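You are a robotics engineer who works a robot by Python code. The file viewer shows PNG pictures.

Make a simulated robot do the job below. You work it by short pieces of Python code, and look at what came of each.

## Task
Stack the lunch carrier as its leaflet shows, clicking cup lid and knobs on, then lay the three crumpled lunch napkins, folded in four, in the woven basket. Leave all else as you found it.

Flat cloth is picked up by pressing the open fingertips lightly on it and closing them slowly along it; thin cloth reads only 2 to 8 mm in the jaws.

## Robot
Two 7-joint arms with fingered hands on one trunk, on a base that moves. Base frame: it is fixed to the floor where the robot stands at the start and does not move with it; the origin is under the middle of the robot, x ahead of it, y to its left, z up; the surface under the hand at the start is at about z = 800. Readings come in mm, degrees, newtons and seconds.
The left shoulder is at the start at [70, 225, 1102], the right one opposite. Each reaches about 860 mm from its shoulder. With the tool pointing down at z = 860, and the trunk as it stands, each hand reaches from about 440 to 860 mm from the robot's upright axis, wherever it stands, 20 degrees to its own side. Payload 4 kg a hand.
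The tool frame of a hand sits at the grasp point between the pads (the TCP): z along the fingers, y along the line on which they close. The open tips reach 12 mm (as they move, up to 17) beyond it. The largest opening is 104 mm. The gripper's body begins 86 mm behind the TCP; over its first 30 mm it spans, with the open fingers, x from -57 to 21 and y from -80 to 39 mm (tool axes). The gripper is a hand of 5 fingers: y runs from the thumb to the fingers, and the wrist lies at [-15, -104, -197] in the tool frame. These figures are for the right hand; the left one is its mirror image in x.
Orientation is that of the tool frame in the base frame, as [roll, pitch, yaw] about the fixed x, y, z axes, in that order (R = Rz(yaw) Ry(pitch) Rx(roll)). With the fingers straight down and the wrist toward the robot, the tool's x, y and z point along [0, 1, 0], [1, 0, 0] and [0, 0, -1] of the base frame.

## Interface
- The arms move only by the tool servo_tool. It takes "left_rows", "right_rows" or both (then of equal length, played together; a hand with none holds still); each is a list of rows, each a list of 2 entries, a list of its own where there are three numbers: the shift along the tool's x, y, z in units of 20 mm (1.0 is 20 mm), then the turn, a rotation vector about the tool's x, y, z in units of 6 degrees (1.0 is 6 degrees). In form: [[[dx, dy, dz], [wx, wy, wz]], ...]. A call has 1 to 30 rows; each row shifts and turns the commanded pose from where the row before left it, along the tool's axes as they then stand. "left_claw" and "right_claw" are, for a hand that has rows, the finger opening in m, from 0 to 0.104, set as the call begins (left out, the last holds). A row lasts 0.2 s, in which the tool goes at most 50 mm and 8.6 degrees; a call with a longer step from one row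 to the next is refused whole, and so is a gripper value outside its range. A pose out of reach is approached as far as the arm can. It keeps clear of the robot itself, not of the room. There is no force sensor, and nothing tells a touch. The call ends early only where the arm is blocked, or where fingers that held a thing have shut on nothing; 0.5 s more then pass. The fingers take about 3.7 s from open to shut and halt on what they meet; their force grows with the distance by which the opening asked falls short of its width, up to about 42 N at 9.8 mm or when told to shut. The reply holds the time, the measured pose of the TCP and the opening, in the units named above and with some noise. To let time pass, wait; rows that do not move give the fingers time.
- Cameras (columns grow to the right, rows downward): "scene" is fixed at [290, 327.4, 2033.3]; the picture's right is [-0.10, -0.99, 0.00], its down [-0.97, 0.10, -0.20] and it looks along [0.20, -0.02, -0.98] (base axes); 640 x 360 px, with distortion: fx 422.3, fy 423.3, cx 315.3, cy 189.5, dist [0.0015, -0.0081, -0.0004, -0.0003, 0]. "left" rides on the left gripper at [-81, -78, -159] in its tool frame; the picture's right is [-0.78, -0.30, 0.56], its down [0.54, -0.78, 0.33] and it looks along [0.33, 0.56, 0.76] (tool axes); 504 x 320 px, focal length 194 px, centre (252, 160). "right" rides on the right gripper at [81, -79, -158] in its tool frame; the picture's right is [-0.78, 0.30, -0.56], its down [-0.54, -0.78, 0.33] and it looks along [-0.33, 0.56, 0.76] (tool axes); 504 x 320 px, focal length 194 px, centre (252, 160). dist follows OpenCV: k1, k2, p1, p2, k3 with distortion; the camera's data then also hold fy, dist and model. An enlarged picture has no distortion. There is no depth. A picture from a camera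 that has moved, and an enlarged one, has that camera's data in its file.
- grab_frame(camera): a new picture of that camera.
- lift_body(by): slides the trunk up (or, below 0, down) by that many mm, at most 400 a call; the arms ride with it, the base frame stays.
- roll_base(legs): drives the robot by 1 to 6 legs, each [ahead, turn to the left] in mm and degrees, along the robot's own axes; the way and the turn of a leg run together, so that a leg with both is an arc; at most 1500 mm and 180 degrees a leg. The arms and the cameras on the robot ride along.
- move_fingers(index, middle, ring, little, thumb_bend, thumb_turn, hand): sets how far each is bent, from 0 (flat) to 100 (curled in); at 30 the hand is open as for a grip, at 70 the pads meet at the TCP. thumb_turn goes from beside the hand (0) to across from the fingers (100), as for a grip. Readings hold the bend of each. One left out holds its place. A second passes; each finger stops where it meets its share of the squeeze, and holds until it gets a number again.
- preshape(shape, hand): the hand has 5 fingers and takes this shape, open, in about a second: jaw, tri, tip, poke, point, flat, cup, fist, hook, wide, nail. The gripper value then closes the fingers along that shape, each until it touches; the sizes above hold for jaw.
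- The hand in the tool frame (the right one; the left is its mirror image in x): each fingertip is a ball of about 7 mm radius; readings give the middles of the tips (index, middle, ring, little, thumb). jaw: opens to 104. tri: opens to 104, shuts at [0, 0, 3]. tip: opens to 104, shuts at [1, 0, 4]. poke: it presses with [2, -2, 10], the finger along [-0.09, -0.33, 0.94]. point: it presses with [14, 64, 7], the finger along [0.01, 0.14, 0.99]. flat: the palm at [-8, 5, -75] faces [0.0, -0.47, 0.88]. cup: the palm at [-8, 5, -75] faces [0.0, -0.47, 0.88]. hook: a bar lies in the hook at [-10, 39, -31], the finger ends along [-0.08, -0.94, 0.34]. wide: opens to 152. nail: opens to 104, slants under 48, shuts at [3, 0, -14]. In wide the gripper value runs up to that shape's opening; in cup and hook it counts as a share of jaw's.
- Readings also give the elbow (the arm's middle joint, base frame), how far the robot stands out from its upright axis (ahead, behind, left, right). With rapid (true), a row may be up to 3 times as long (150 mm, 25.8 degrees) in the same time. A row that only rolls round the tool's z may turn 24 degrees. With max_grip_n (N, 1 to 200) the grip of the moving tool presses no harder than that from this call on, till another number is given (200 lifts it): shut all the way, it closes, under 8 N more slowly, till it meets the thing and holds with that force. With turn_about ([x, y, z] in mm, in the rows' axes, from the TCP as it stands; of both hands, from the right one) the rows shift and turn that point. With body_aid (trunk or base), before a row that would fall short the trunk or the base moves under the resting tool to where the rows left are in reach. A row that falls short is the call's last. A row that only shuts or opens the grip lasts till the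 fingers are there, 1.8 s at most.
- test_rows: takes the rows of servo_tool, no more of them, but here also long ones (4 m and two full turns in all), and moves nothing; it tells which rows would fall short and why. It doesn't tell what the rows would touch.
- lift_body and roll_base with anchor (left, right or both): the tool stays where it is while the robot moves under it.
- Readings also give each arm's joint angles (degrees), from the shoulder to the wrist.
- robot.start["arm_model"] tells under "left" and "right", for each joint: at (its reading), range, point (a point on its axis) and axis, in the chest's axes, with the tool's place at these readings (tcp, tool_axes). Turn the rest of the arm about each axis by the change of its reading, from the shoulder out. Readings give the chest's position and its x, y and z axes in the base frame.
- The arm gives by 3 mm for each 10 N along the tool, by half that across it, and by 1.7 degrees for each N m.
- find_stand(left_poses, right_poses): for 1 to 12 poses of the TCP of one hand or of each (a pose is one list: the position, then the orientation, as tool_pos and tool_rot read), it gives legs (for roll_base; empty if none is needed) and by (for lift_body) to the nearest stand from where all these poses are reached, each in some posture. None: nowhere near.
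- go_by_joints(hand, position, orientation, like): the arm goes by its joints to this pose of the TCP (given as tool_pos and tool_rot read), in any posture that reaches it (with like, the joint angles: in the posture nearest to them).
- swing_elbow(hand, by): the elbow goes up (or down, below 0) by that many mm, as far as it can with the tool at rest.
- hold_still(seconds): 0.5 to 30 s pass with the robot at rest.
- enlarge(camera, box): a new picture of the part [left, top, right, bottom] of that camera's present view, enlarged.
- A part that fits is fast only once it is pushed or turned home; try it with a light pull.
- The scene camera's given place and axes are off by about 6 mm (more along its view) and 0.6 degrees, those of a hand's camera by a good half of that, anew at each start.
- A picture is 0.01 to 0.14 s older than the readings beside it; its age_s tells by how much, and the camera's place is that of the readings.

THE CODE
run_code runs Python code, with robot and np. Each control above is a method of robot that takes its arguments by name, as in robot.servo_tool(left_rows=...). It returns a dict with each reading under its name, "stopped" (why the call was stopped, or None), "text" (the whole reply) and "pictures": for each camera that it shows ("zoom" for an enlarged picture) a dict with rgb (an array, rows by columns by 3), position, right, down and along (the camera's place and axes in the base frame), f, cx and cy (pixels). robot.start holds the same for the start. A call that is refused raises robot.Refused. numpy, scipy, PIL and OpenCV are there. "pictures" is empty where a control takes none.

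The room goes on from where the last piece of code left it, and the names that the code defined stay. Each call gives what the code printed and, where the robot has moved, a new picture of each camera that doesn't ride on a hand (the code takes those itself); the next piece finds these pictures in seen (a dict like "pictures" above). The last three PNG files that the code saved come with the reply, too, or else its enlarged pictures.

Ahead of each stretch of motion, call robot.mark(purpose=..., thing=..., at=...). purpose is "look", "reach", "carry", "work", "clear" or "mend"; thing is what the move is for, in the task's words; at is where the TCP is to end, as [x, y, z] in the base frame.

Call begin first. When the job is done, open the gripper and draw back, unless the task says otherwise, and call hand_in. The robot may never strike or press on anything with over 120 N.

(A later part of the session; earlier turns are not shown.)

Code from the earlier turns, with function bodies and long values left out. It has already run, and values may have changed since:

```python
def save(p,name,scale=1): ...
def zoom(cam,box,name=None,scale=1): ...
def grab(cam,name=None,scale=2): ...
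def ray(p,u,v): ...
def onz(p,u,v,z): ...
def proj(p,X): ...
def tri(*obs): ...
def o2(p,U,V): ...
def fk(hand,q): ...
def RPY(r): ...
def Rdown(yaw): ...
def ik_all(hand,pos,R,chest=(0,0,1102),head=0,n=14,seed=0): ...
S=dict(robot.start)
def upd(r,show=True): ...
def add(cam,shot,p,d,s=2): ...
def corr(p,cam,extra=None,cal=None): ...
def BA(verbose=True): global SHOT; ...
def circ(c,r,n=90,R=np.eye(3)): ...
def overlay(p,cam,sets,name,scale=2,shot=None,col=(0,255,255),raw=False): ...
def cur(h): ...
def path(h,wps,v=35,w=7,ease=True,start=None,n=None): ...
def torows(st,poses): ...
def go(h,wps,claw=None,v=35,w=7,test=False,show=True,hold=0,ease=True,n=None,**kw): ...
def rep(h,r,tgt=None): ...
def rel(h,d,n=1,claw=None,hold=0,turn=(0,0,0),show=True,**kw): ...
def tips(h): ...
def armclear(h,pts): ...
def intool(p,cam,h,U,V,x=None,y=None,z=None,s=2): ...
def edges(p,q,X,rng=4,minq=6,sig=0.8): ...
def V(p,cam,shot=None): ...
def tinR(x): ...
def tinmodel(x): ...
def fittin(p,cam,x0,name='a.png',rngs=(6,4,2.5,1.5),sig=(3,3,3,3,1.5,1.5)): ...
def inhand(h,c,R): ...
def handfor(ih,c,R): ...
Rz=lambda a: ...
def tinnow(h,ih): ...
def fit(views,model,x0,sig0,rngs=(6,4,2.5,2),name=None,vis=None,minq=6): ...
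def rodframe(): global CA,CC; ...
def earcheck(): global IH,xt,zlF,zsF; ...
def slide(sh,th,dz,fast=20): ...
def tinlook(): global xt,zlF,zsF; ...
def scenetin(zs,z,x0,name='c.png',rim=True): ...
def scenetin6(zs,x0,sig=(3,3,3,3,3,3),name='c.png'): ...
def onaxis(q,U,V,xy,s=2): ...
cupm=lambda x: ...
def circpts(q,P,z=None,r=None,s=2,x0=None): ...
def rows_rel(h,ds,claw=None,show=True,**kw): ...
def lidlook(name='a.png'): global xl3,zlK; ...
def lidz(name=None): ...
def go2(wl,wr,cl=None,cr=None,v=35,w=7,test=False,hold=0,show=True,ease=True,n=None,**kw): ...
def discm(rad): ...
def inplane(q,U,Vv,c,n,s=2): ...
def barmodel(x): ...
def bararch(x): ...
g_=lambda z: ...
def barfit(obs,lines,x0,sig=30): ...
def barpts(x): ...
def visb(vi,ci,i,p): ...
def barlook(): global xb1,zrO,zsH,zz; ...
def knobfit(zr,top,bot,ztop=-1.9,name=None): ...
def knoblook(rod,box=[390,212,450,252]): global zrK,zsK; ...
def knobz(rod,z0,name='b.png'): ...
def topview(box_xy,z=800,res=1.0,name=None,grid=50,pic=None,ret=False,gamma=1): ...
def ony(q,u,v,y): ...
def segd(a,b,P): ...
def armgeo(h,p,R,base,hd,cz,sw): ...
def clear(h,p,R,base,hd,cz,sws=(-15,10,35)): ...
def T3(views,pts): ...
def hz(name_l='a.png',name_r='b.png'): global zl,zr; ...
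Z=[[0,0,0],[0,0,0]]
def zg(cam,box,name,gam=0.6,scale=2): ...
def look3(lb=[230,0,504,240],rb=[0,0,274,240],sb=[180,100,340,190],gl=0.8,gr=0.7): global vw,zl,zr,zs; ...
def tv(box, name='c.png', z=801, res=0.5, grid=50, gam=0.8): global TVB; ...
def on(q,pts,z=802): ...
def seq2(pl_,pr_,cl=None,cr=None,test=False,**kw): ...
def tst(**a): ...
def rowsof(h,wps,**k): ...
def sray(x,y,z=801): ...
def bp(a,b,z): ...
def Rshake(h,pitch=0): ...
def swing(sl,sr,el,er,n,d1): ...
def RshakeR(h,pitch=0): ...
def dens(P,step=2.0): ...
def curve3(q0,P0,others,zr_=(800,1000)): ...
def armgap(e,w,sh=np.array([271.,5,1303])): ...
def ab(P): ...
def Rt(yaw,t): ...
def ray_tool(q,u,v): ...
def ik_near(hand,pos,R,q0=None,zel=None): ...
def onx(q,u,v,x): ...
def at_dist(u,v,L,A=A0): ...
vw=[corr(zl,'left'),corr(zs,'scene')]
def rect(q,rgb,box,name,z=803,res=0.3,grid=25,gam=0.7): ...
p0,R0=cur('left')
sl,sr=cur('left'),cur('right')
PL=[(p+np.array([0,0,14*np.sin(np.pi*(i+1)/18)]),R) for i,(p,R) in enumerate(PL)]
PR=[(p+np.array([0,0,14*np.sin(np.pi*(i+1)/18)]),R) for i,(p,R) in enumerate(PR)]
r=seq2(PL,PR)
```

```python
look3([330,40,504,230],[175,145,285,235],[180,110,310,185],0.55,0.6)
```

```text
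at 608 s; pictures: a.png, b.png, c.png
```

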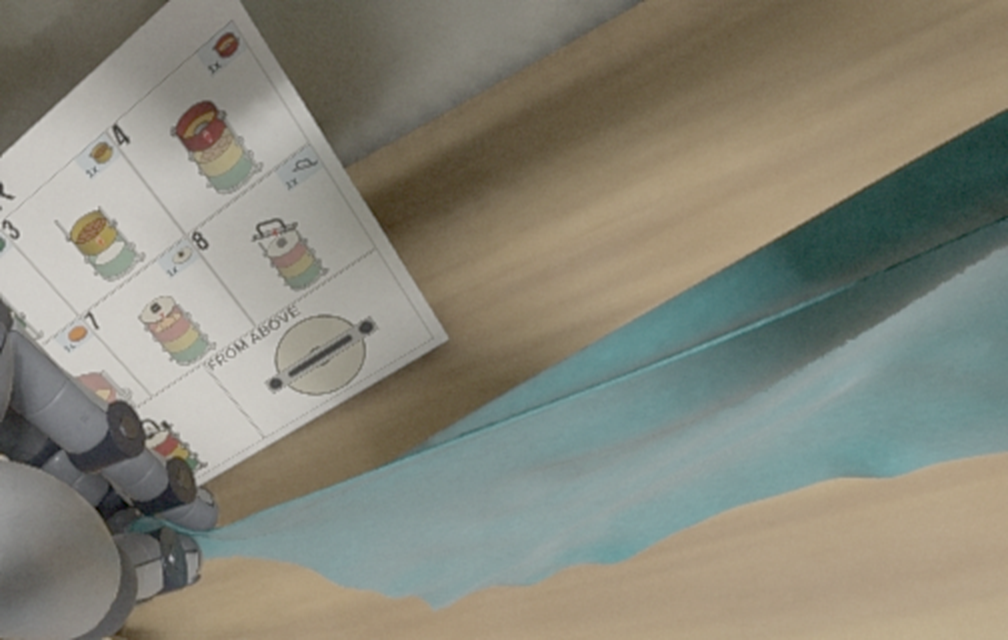

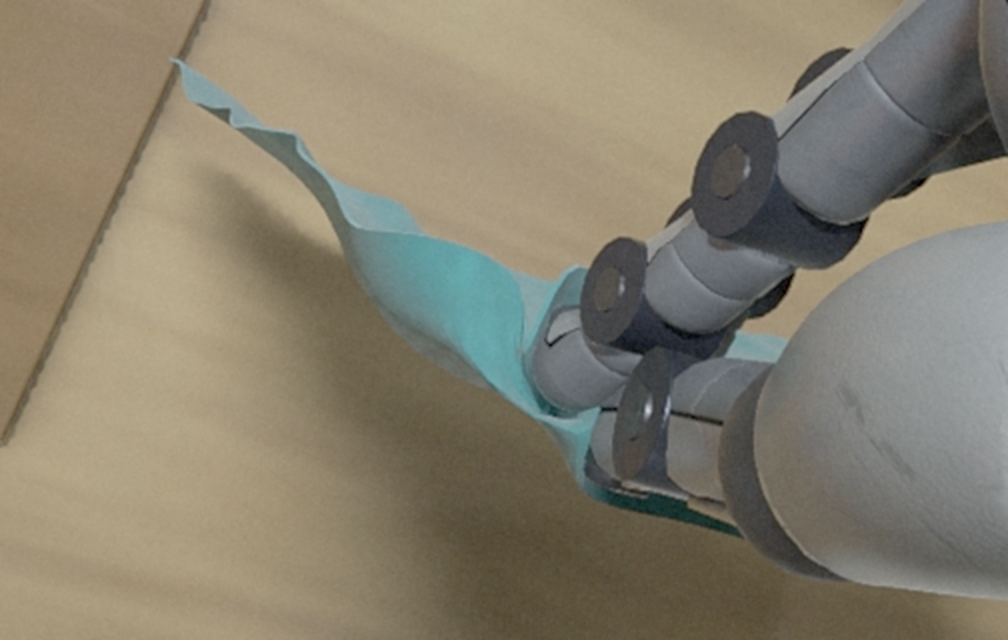

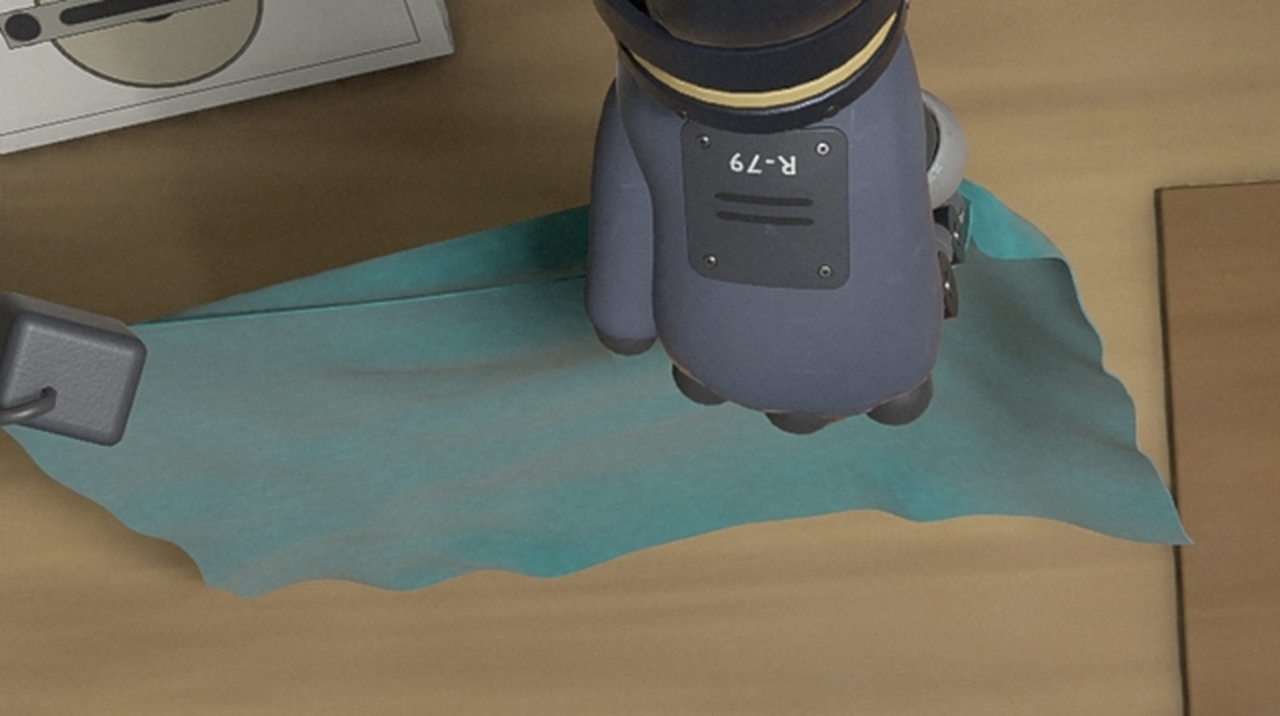

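```python
for n,p in dict(HL=[(436,608),None,(207,586)],HLb=[(436,608),None,(245,598)],HR=[None,(172,60),(1193,543)],sideR=[None,(345,215),(1062,258)],thumbwrap=[None,(585,487),(965,181)]).items():
    print(n,T3(vw,p))
print('edge',curve3(vw[2],[(200,319),(350,302),(480,289),(585,276)],[(vw[0],[(380,466),(560,400),(760,322),(1008,216)])],(1000,1160)))
print('ridge',curve3(vw[2],[(250,295),(350,268),(480,232),(588,205)],[(vw[0],[(420,448),(560,362),(760,245),(1008,110)])],(1000,1160)))
print('hem',curve3(vw[2],[(245,598),(410,592),(550,577),(700,530),(925,522)],[(vw[0],[(436,608),(500,584),(545,578),(615,562),(720,514),(830,479),(885,477),(1008,452)])],(800,960)))
print(tips('right'))
```

```text
HL (array([608.1, 616.2, 886. ]), [1.06, 1.06])
HLb (array([619.6, 624.4, 821. ]), [2.6, 2.6])
HR (array([593.7, 331.1, 866.6]), [0.76, 0.76])
sideR (array([ 611.2,  353.6, 1083. ]), [1.16, 1.16])
thumbwrap (array([ 622.7,  377.1, 1136.4]), [8.22, 8.22])
edge [([592.9, 546.6, 1159.5], 3.7), ([593.2, 512.9, 1159.5], 1.2), ([610.3, 492.3, 1110.0], 5.1), ([629.5, 475.1, 1057.0], 5.0)]
ridge [([653.5, 572.1, 1002.0], 2.8), ([658.0, 545.2, 1002.0], 4.4), ([664.4, 510.3, 1001.5], 5.7), ([616.0, 460.2, 1143.5], 4.7)]
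hem [([616.4, 618.1, 837.0], 0.5), ([622.7, 575.6, 800.0], 0.4), ([614.1, 526.6, 831.5], 0.2), ([619.1, 477.8, 848.0], 0.0), ([613.6, 410.0, 849.5], 2.8)]
[[ 616.2  382.6 1118.3]
 [ 612.9  397.5 1112.7]
 [ 597.5  420.  1182.3]
 [ 597.9  431.  1185.9]
 [ 622.7  392.9 1119.7]]
at 608 s; pictures: none, as the robot has not moved
```

```python
wl=[((672,644,1121),Rdown(97)),((706,645,1104),Rdown(97))]
wr=[((672,402,1098),Rt(256,-29)),((706,404,1076),Rt(255,-31))]
go2(wl,wr,test=True,v=20)
robot.mark(purpose='work',thing='teal napkin, first fold',at=[706,645,1104])
go2(wl,wr,v=20,hold=2)
look3([330,40,504,230],[165,135,285,235],[180,80,310,155],0.55,0.6)
```

```text
every row is in reach
left fingertips at the last pose, as now bent (base frame): [[709.0, 639.0, 1099.0], [706.0, 660.0, 1099.0], [699.0, 670.0, 1169.0], [696.0, 682.0, 1174.0], [698.0, 648.0, 1099.0]]
right fingertips at the last pose, as now bent (base frame): [[706.0, 393.0, 1073.0], [705.0, 408.0, 1066.0], [683.0, 433.0, 1134.0], [685.0, 445.0, 1137.0], [714.0, 403.0, 1075.0]]
left t 610.3 stopped None pos [705.7, 644.5, 1103.2] rot [-179.6, -0.3, 97.0] open 0.0 err [-0.3 -0.5 -0.8] 
  q [105.3, 33.4, -118.4, 70.9, 93.3, -41.9, 25.7] elb [301.0, 681.0, 1370.0] chest [122.7, 188.4, 1303.4]
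  >> ["left joints allow a turn about the tool's z of: [60.0, -100.0]", "right joints allow a turn about the tool's z of: [250.0, -40.0]"]
right t 610.3 stopped None pos [705.4, 402.6, 1075.3] rot [-149.3, 0.1, -104.9] open 0.0 err [-0.6 -1.4 -0.7] 
  q [93.3, 1.8, -98.5, 50.6, 104.2, -86.1, -95.5] elb [574.0, 136.0, 1319.0] chest [122.7, 188.4, 1303.4]
  >> ["left joints allow a turn about the tool's z of: [60.0, -100.0]", "right joints allow a turn about the tool's z of: [250.0, -40.0]"]
at 611 s; pictures: scene, a.png, b.png, c.png
```

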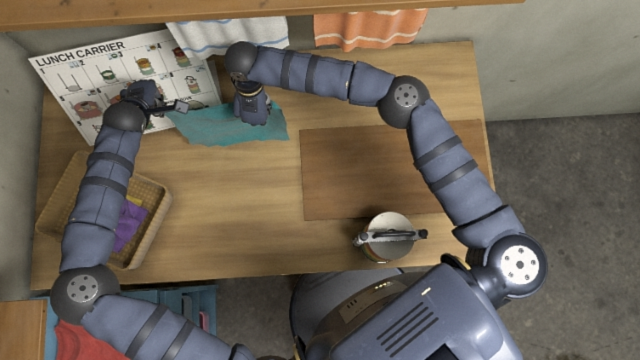

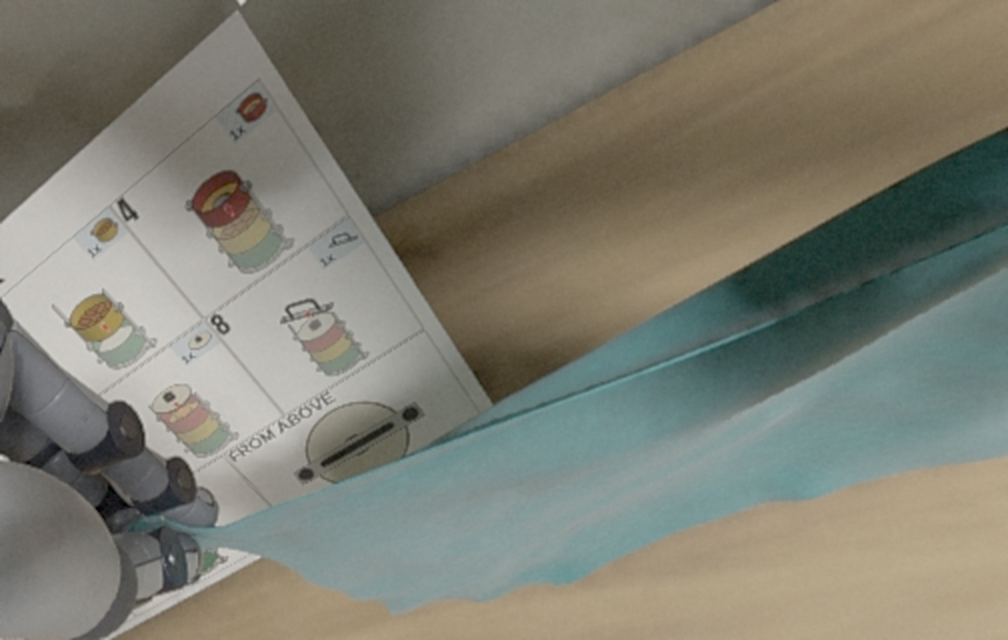

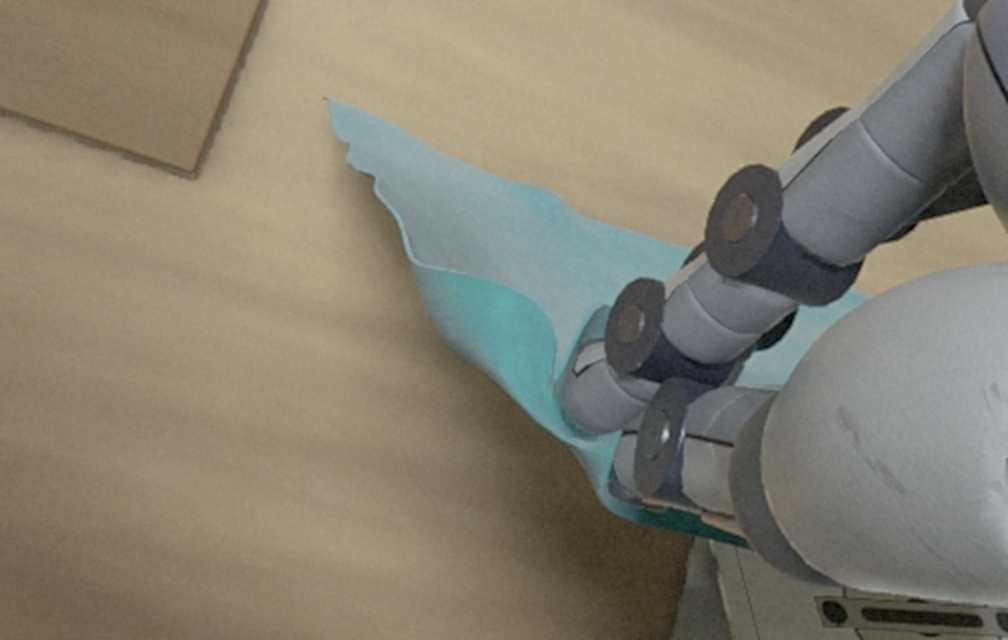

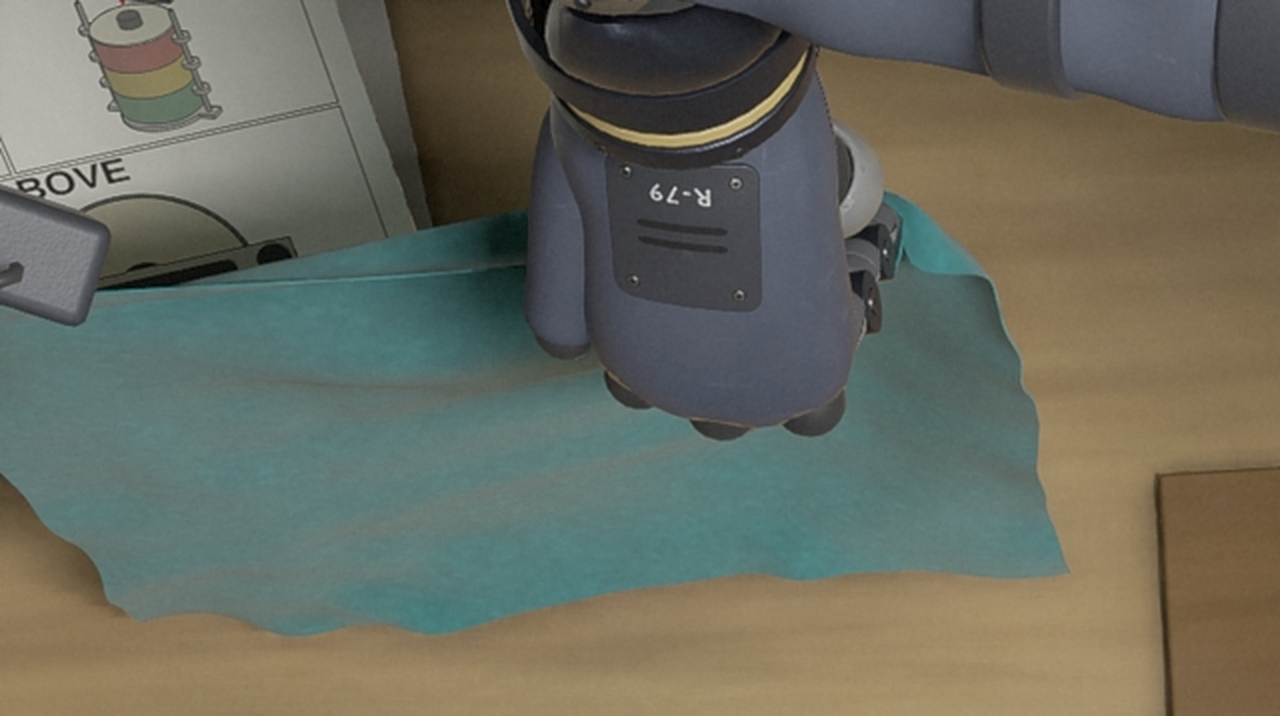

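```python
for n,p in dict(HL=[(396,612),None,(138,621)],HR=[None,(325,98),(1070,573)],mid=[(570,582),None,(430,634)],m2=[(800,499),(535,186),(800,581)]).items():
    print(n,T3(vw,p))
```

```text
HL (array([706.6, 651.6, 827.4]), [2.92, 2.92])
HR (array([688.4, 359.9, 832.6]), [0.61, 0.61])
mid (array([694. , 559. , 824.1]), [0.61, 0.61])
m2 (array([700.7, 444.1, 809.8]), [2.07, 4.14, 2.15])
at 611 s; pictures: none, as the robot has not moved
```

```python
wl=[((699,645,1081),Rdown(97)),((657,645,1035),Rdown(98)),((589,645,986),Rdown(99)),((526,645,950),Rdown(100))]
wr=[((699,404,1051),Rt(255,-31)),((655,404,1005),Rt(254,-29)),((588,404,956),Rt(253,-26)),((526,404,921),Rt(252,-22))]
go2(wl,wr,test=True,v=22)
robot.mark(purpose='work',thing='teal napkin, first fold',at=[526,645,950])
go2(wl,wr,v=22,hold=1)
tv([480,780,300,720],'c.png');grab('left','a.png');grab('right','b.png')
```

```text
every row is in reach
left fingertips at the last pose, as now bent (base frame): [[530.0, 640.0, 945.0], [527.0, 661.0, 945.0], [518.0, 671.0, 1015.0], [514.0, 683.0, 1020.0], [519.0, 649.0, 945.0]]
right fingertips at the last pose, as now bent (base frame): [[526.0, 394.0, 918.0], [525.0, 409.0, 912.0], [514.0, 433.0, 983.0], [518.0, 444.0, 987.0], [535.0, 404.0, 919.0]]
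left t 614.2 stopped None pos [526.8, 646.6, 949.3] rot [179.9, 0.1, 99.7] open 0.0 err [ 0.8  1.6 -0.7] 
  q [93.7, 59.3, -123.8, 106.3, 44.1, -35.0, 63.6] elb [173.0, 747.0, 1303.0] chest [123.0, 188.4, 1302.7]
  >> ["left joints allow a turn about the tool's z of: [20.0, -140.0]", "right joints allow a turn about the tool's z of: [170.0, -70.0]"]
right t 614.2 stopped None pos [526.4, 403.8, 920.8] rot [-157.8, 0.2, -108.0] open 0.0 err [ 0.4 -0.2 -0.2] 
  q [79.2, 5.2, -104.4, 79.3, 96.2, -66.9, -68.5] elb [575.0, 115.0, 1236.0] chest [123.0, 188.4, 1302.7]
  >> ["left joints allow a turn about the tool's z of: [20.0, -140.0]", "right joints allow a turn about the tool's z of: [170.0, -70.0]"]
tv: x=780-0.5*row, y=720-0.5*col
at 614 s; pictures: scene, c.png, a.png, b.png
```

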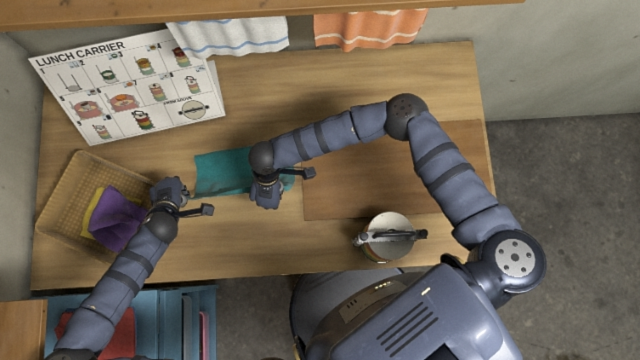

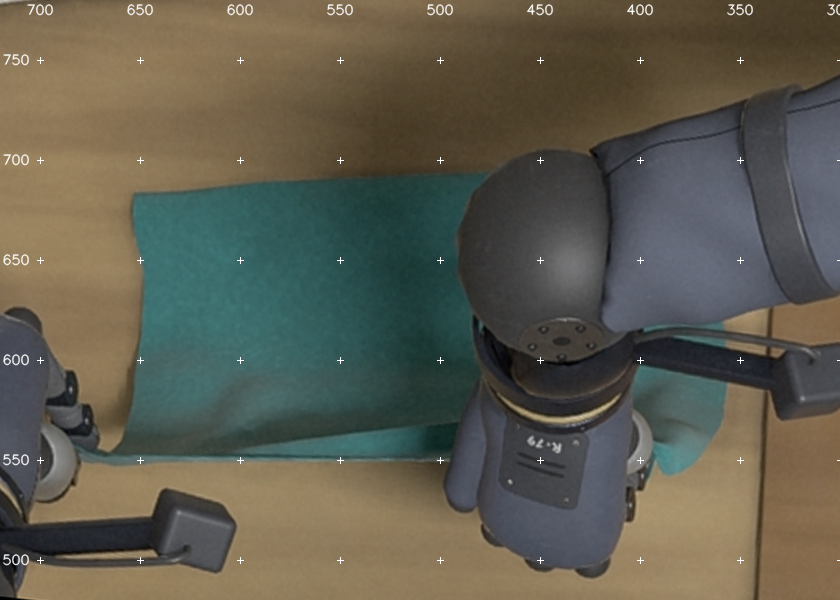

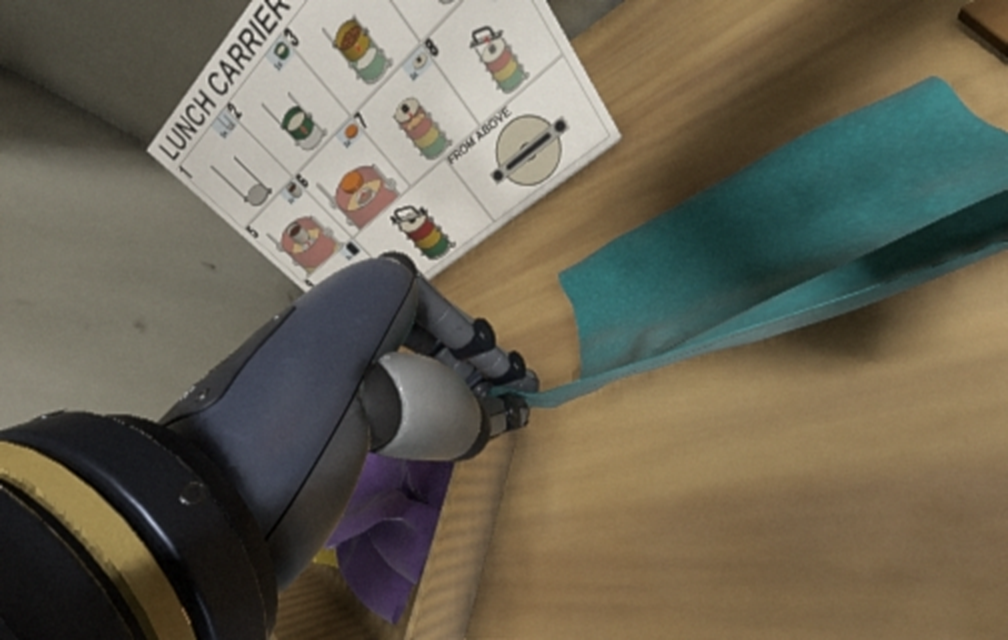

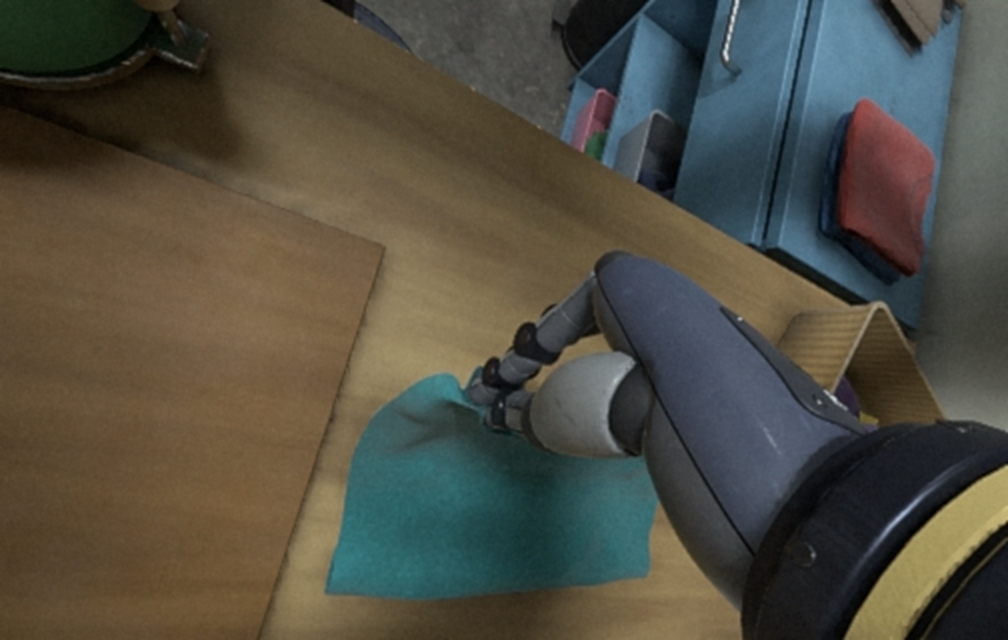

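```python
qr=robot.grab_frame(camera='right')['pictures']['right'];ql=robot.grab_frame(camera='left')['pictures']['left']
qr=corr(qr,'right');ql=corr(ql,'left')
print(on(qr,[(326,594),(450,597),(648,577),(343,510),(352,455)]))
print(on(ql,[(559,273),(938,76),(578,335)]))
```

```text
[array([690.9, 364.2]), array([696. , 455.2]), array([684.2, 657.9]), array([635.1, 361.3]), array([597.5, 357.9])]
[array([682.9, 653.1]), array([688.8, 360.4]), array([612.4, 651.5])]
at 614 s; pictures: none, as the robot has not moved
```

```python
wl=[((540+dx,y,z),Rdown(100)) for dx,y,z in zip([2,45,90,111,115],[645,643,641,641,641],[936,912,874,842,824])]
wr=[((547+dx,y,z),Rt(252,t)) for dx,y,z,t in zip([-4,31,65,81,85],[403,401,399,399,399],[909,890,860,837,826],[-22,-22,-22,-23,-24])]
go2(wl,wr,test=True,v=18)
robot.mark(purpose='work',thing='teal napkin, first fold',at=[655,641,824])
go2(wl,wr,v=18,hold=1)
tv([480,780,300,720],'c.png');zg('left',[230,60,504,280],'a.png',0.7);zg('right',[140,130,340,280],'b.png',0.6)
```

```text
every row is in reach
left fingertips at the last pose, as now bent (base frame): [[659.0, 635.0, 820.0], [655.0, 656.0, 820.0], [647.0, 666.0, 890.0], [643.0, 678.0, 895.0], [648.0, 644.0, 820.0]]
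right fingertips at the last pose, as now bent (base frame): [[632.0, 388.0, 823.0], [630.0, 403.0, 817.0], [618.0, 428.0, 887.0], [621.0, 439.0, 891.0], [640.0, 398.0, 824.0]]
left t 617.1 stopped None pos [655.0, 641.3, 823.9] rot [-179.9, 0.2, 100.2] open 0.0 err [ 0.   0.3 -0.1] 
  q [77.0, 29.1, -124.9, 62.2, 55.5, -18.3, 60.5] elb [317.0, 665.0, 1225.0] chest [122.9, 188.7, 1303.2]
  >> ["left joints allow a turn about the tool's z of: [0.0, -90.0]", "right joints allow a turn about the tool's z of: [180.0, -20.0]"]
right t 617.1 stopped None pos [631.9, 397.7, 825.6] rot [-155.7, -0.4, -107.9] open 0.0 err [-0.1 -1.3 -0.4] 
  q [68.6, -2.4, -104.4, 43.3, 98.1, -66.7, -96.4] elb [541.0, 148.0, 1179.0] chest [122.9, 188.7, 1303.2]
  >> ["left joints allow a turn about the tool's z of: [0.0, -90.0]", "right joints allow a turn about the tool's z of: [180.0, -20.0]"]
tv: x=780-0.5*row, y=720-0.5*col
at 617 s; pictures: scene, c.png, a.png, b.png
```

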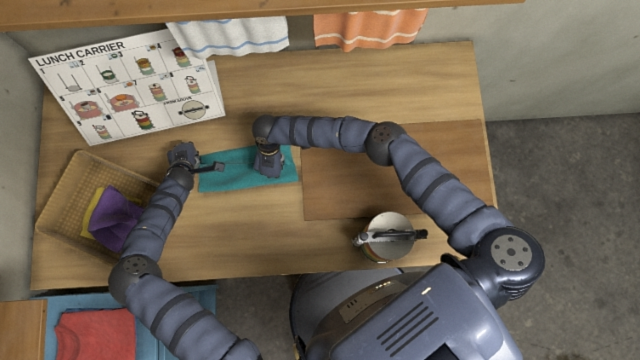

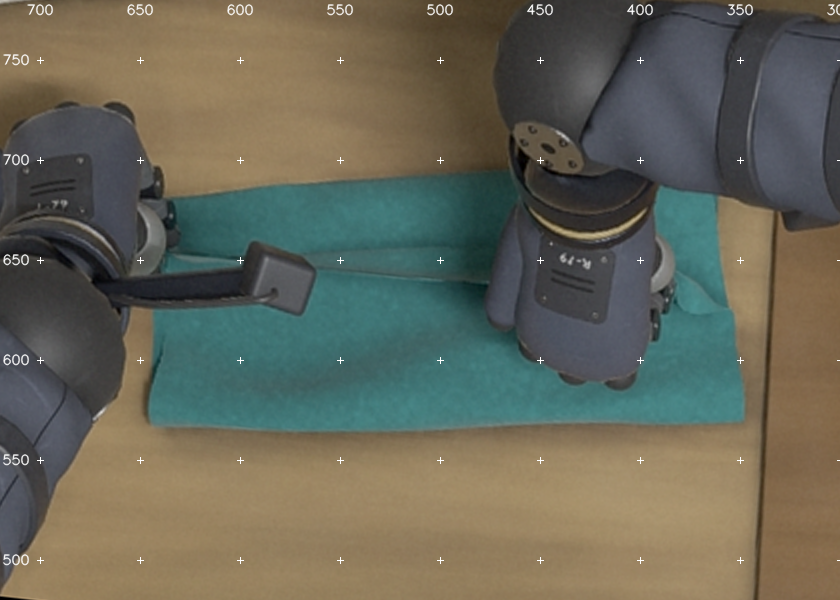

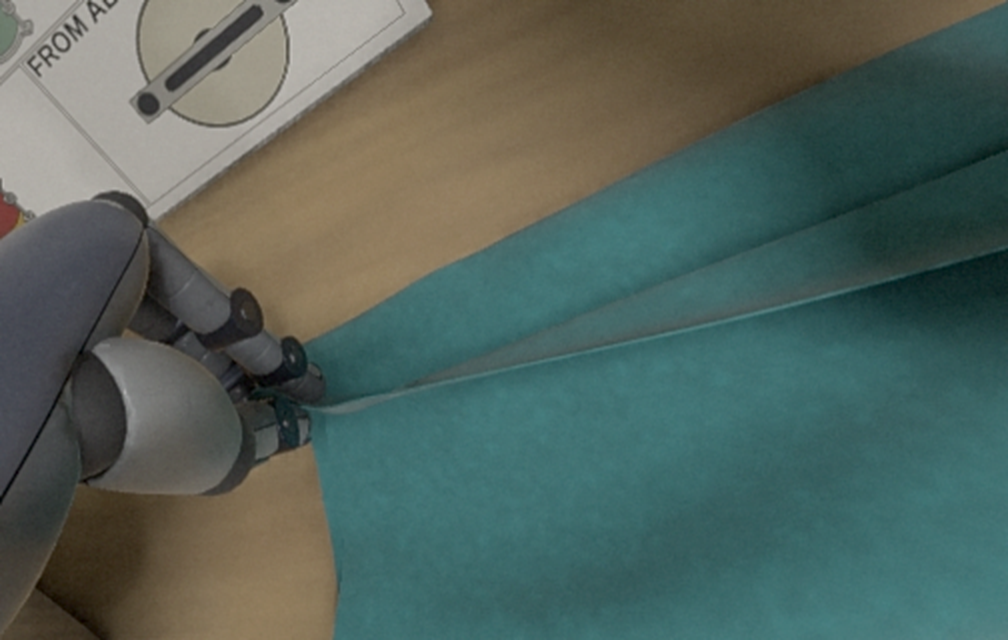

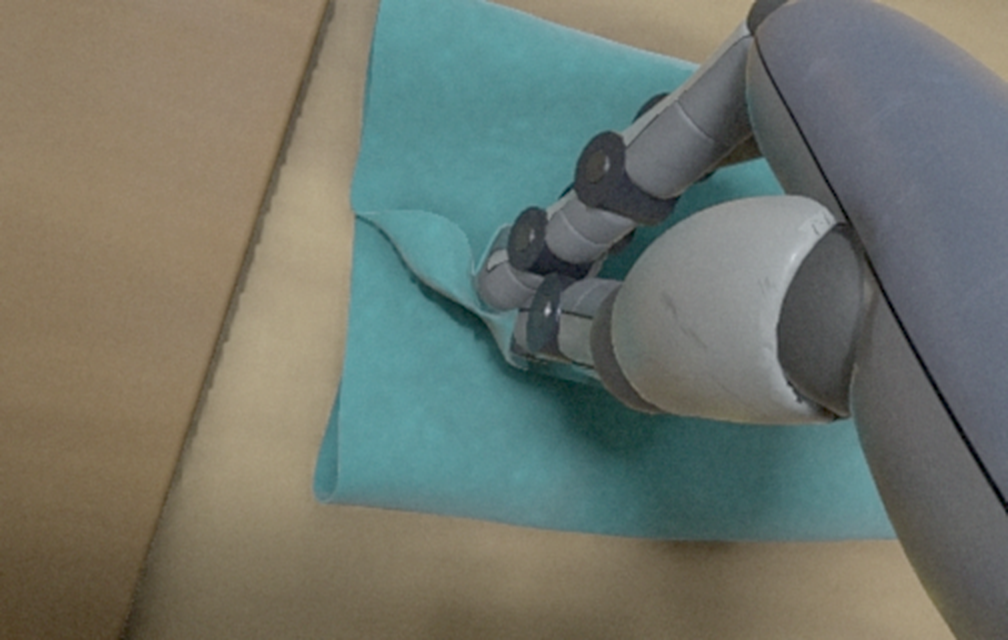

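```python
wl=[((652,641,900),Rdown(99)),((682,640,1025),Rdown(98)),((706,640,1118),Rdown(97))]
wr=[((642,399,882),Rt(253,-25)),((680,399,997),Rt(254,-28)),((706,399,1088),Rt(255,-31))]
go2(wl,wr,test=True,v=26)
robot.mark(purpose='mend',thing='teal napkin, hem tucked under',at=[706,640,1118])
go2(wl,wr,v=26,hold=2)
look3([330,40,504,230],[165,135,285,235],[180,80,310,155],0.55,0.6)
```

```text
every row is in reach
left fingertips at the last pose, as now bent (base frame): [[708.0, 632.0, 1115.0], [706.0, 653.0, 1115.0], [698.0, 664.0, 1185.0], [695.0, 675.0, 1190.0], [698.0, 642.0, 1115.0]]
right fingertips at the last pose, as now bent (base frame): [[708.0, 389.0, 1085.0], [706.0, 404.0, 1078.0], [685.0, 430.0, 1146.0], [687.0, 441.0, 1150.0], [715.0, 399.0, 1087.0]]
left t 620.3 stopped None pos [705.1, 638.7, 1118.3] rot [179.9, -0.2, 96.9] open 0.0 err [-0.9 -1.3  0.3] 
  q [105.4, 34.4, -114.9, 72.5, 90.8, -44.5, 26.9] elb [296.0, 684.0, 1370.0] chest [122.9, 188.9, 1302.8]
  >> ["left joints allow a turn about the tool's z of: [60.0, -100.0]", "right joints allow a turn about the tool's z of: [250.0, -40.0]"]
right t 620.3 stopped None pos [706.9, 398.2, 1088.4] rot [-149.3, -0.2, -105.0] open 0.0 err [ 0.9 -0.8  0.4] 
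  q [93.8, 2.7, -96.4, 51.4, 103.1, -88.2, -95.1] elb [576.0, 131.0, 1323.0] chest [122.9, 188.9, 1302.8]
  >> ["left joints allow a turn about the tool's z of: [60.0, -100.0]", "right joints allow a turn about the tool's z of: [250.0, -40.0]"]
at 621 s; pictures: scene, a.png, b.png, c.png
```

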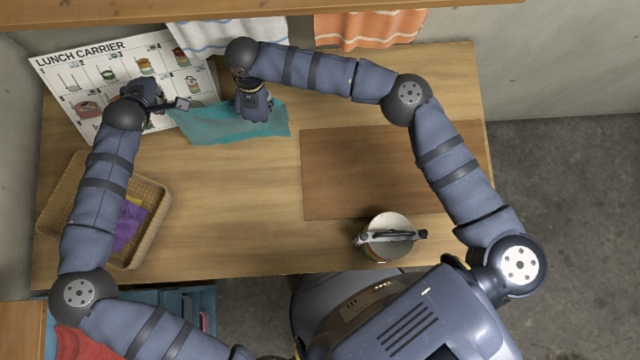

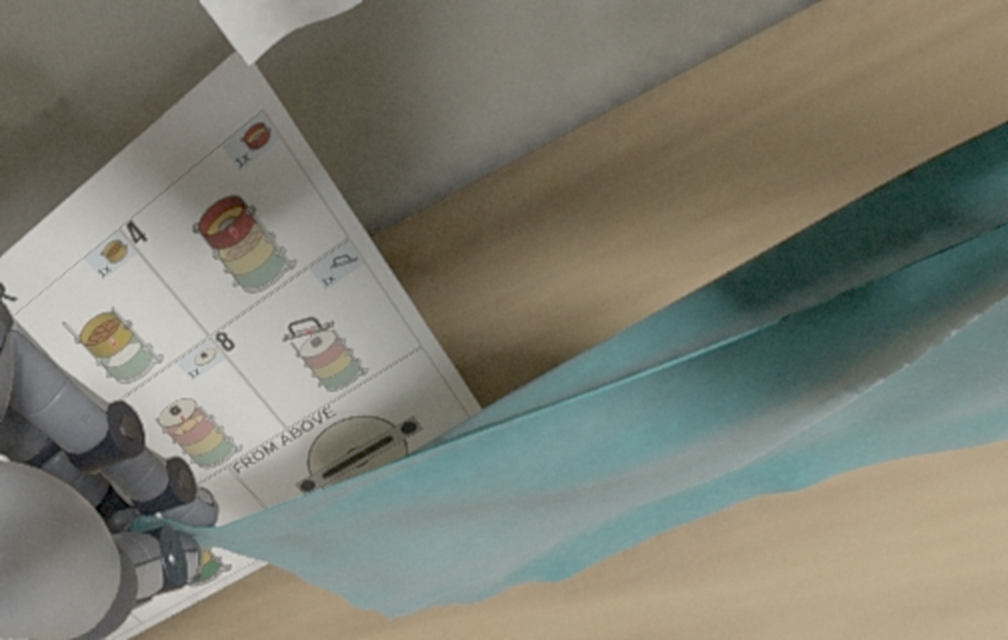

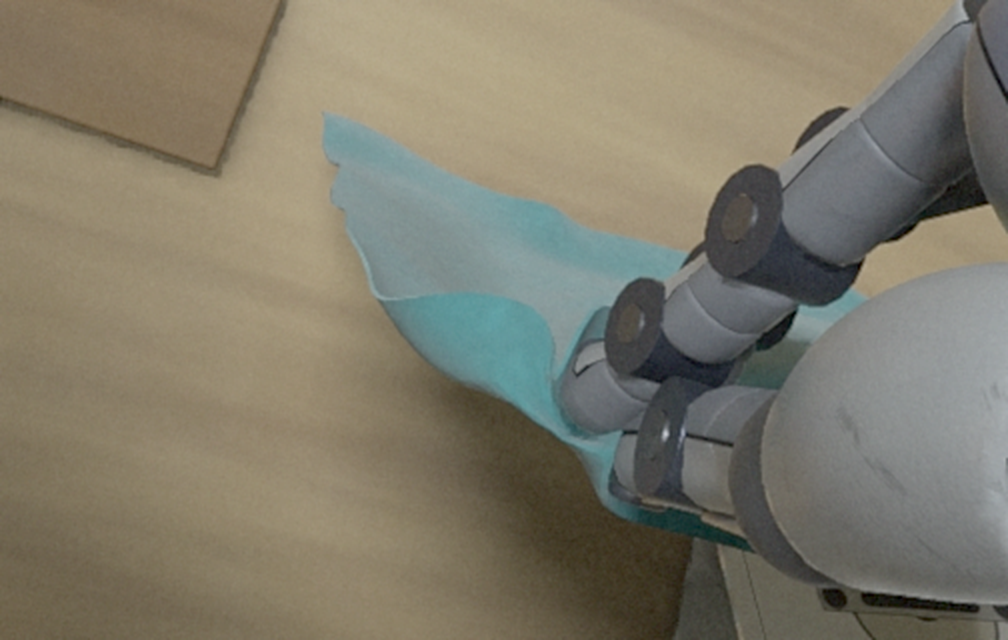

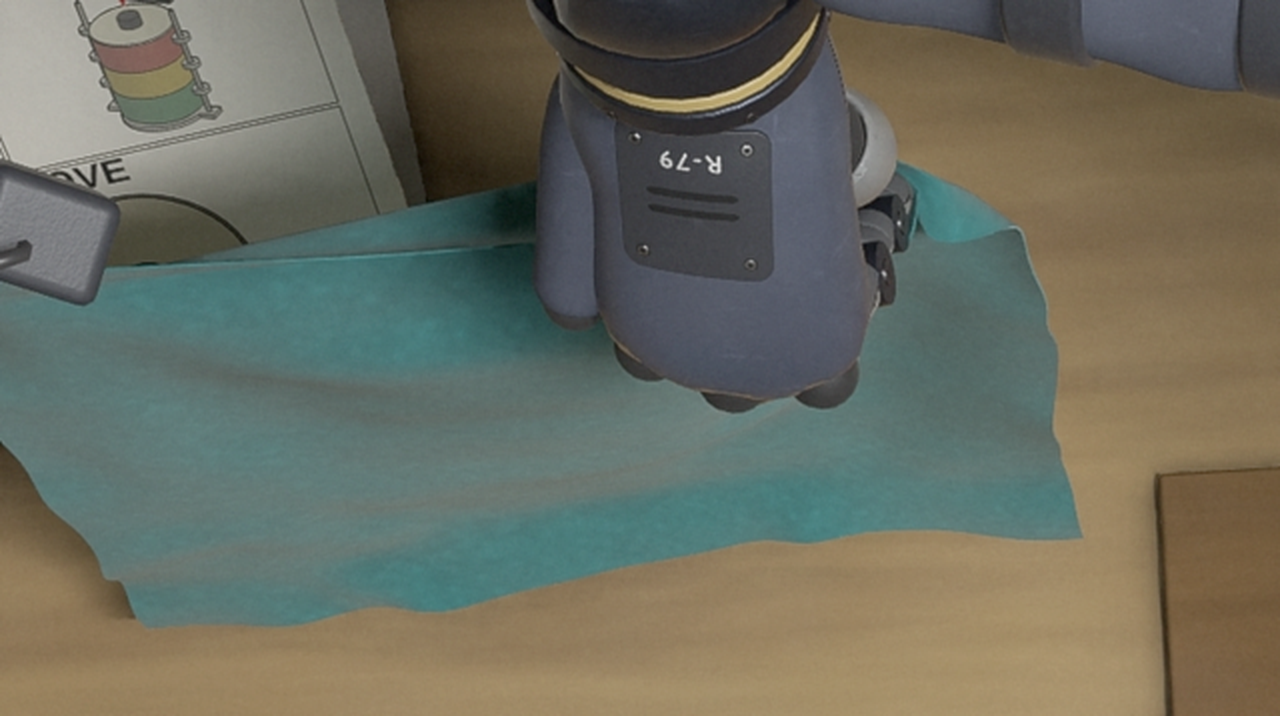

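```python
for n,p in dict(HL=[(388,618),None,(145,627)],HR=[None,(323,112),(1082,538)],mid=[(555,580),None,(440,611)],m2=[(795,492),(545,203),(810,543)],Rk=[None,(338,165),(1058,470)],Lk=[(360,607),None,(105,578)]).items():
    print(n,T3(vw,p))
print('right edge',curve3(vw[2],[(1082,538),(1072,500),(1060,455),(1053,425),(1058,350),(1045,300),(1020,230)],[(vw[1],[(323,112),(324,150),(338,165),(331,200),(345,212),(350,235),(378,298)])],(820,1080)))
```

```text
HL (array([712.3, 657.9, 805.4]), [5.35, 5.35])
HR (array([694.2, 354.6, 847.3]), [0.42, 0.42])
mid (array([703.6, 558.5, 813.9]), [0.97, 0.97])
m2 (array([705.4, 439.3, 832.8]), [1.99, 2.96, 1.62])
Rk (array([706.2, 360.2, 877.9]), [1.69, 1.69])
Lk (array([716.2, 660.4, 845.9]), [7.14, 7.14])
right edge [([694.1, 354.2, 847.5], 2.7), ([699.0, 355.5, 869.0], 0.2), ([703.1, 357.0, 897.5], 0.3), ([703.0, 357.5, 923.0], 0.4), ([702.3, 352.6, 982.0], 0.0), ([704.5, 354.0, 1013.0], 0.3), ([709.5, 357.6, 1049.0], 0.5)]
at 621 s; pictures: none, as the robot has not moved
```

```python
wl=[((684,640,1101),Rdown(97)),((600,640,1066),Rt(99,-4))]
wr=[((684,399,1069),Rt(255,-31)),((600,399,1032),Rt(254,-28))]
robot.mark(purpose='work',thing='teal napkin, first fold',at=[600,640,1066])
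go2(wl,wr,v=22)
tv([480,780,300,720],'c.png');zg('left',[250,40,504,230],'a.png',0.6);zg('right',[140,150,340,300],'b.png',0.6)
```

```text
left t 623.3 stopped None pos [600.4, 640.5, 1065.9] rot [-176.4, -0.3, 98.8] open 0.0 err [ 0.4  0.5 -0.1] 
  q [108.3, 48.5, -122.0, 95.9, 77.4, -43.8, 42.3] elb [225.0, 725.0, 1366.0] chest [122.7, 188.7, 1303.5]
  >> ["left joints allow a turn about the tool's z of: [110.0, -150.0]", "right joints allow a turn about the tool's z of: [220.0, -110.0]"]
right t 623.3 stopped None pos [600.2, 399.6, 1031.9] rot [-151.8, 0.2, -106.0] open 0.0 err [ 0.2  0.6 -0.1] 
  q [89.8, 7.3, -98.4, 76.2, 100.4, -79.1, -75.0] elb [586.0, 106.0, 1299.0] chest [122.7, 188.7, 1303.5]
  >> ["left joints allow a turn about the tool's z of: [110.0, -150.0]", "right joints allow a turn about the tool's z of: [220.0, -110.0]"]
tv: x=780-0.5*row, y=720-0.5*col
at 624 s; pictures: scene, c.png, a.png, b.png
```

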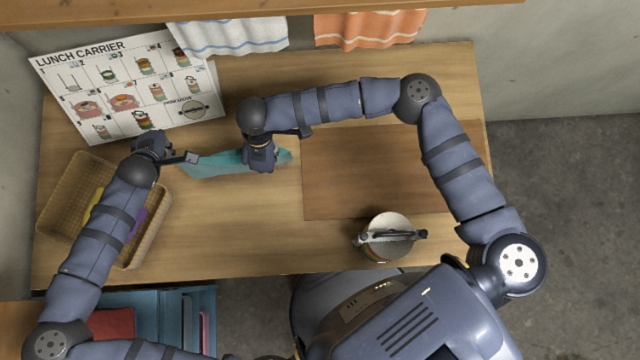

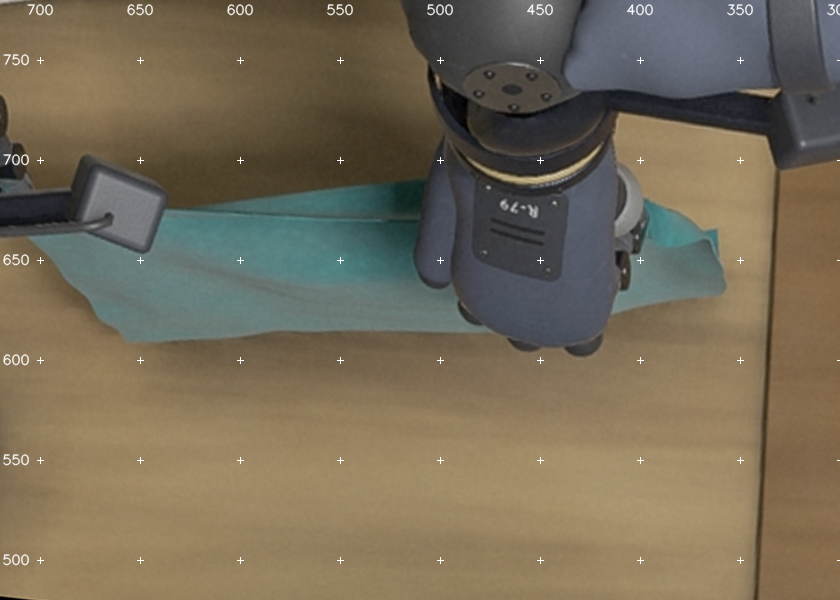

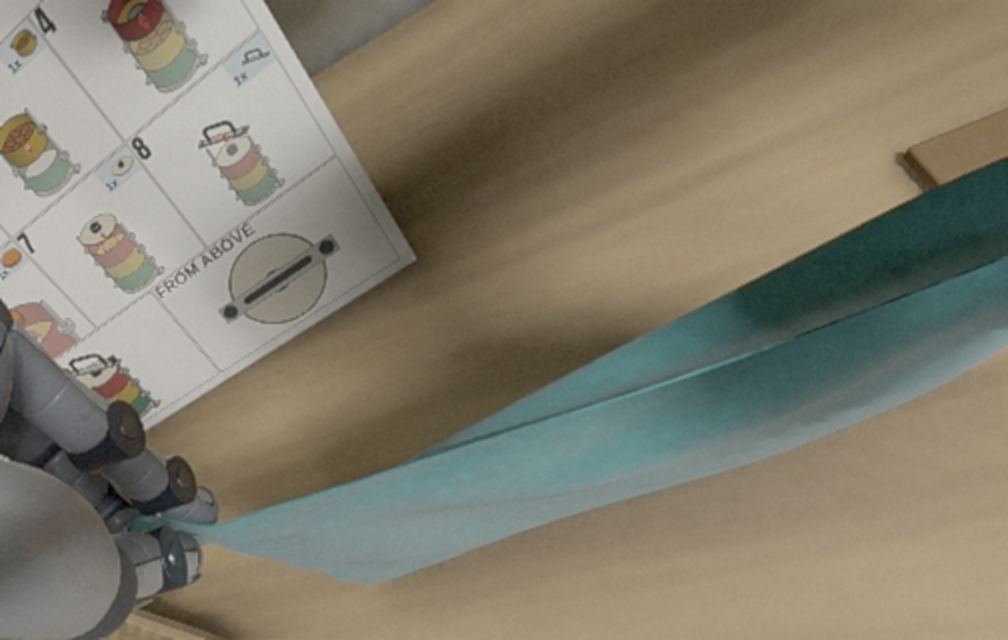

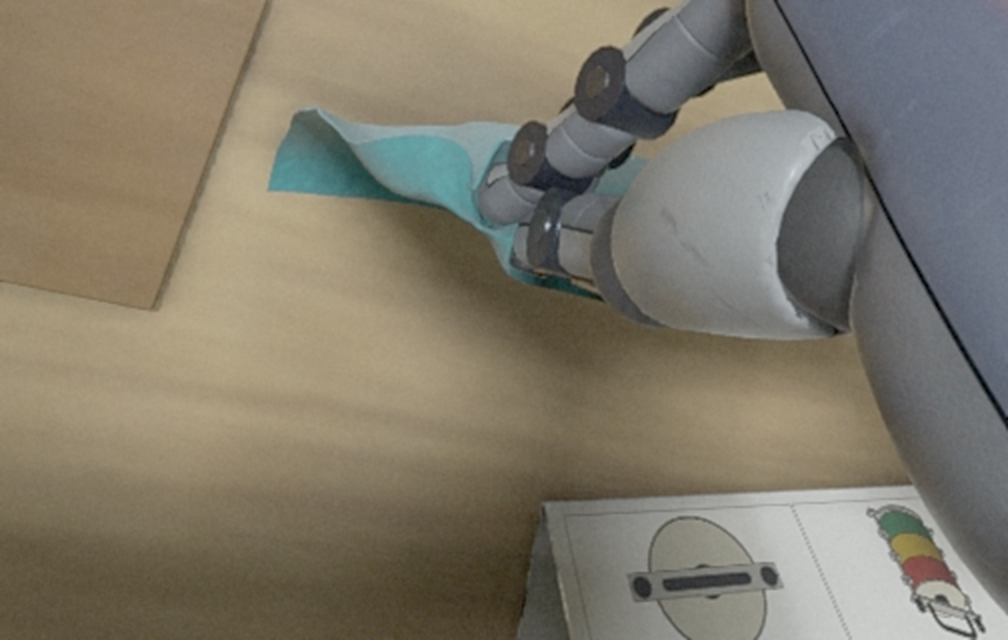

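```python
wl=[((540,640,1008),Rt(100,-8)),((482,640,950),Rt(101,-12))]
wr=[((540,399,976),Rt(253,-25)),((482,399,920),Rt(252,-20))]
go2(wl,wr,test=True,v=22)
robot.mark(purpose='work',thing='teal napkin, first fold',at=[482,640,950])
go2(wl,wr,v=22,hold=1)
tv([440,740,300,720],'c.png');grab('left','a.png');grab('right','b.png')
```

```text
every row is in reach
left fingertips at the last pose, as now bent (base frame): [[484.0, 632.0, 946.0], [480.0, 652.0, 946.0], [487.0, 666.0, 1016.0], [483.0, 678.0, 1021.0], [473.0, 641.0, 948.0]]
right fingertips at the last pose, as now bent (base frame): [[481.0, 390.0, 917.0], [480.0, 406.0, 911.0], [472.0, 428.0, 982.0], [476.0, 440.0, 986.0], [490.0, 400.0, 917.0]]
left t 626.7 stopped None pos [481.1, 639.9, 950.3] rot [-167.8, 0.2, 101.4] open 0.0 err [-0.9 -0.1  0.3] 
  q [95.1, 61.0, -122.0, 108.4, 62.0, -45.1, 50.8] elb [163.0, 748.0, 1307.0] chest [122.8, 188.6, 1302.1]
  >> ["left joints allow a turn about the tool's z of: [190.0, -140.0]", "right joints allow a turn about the tool's z of: [160.0, -80.0]"]
right t 626.7 stopped None pos [482.8, 399.4, 920.6] rot [-160.0, 0.2, -108.0] open 0.0 err [0.8 0.4 0.6] 
  q [77.8, 5.8, -103.7, 86.3, 93.8, -65.8, -62.1] elb [575.0, 111.0, 1228.0] chest [122.8, 188.6, 1302.1]
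  >> ["left joints allow a turn about the tool's z of: [190.0, -140.0]", "right joints allow a turn about the tool's z of: [160.0, -80.0]"]
tv: x=740-0.5*row, y=720-0.5*col
at 627 s; pictures: scene, c.png, a.png, b.png
```

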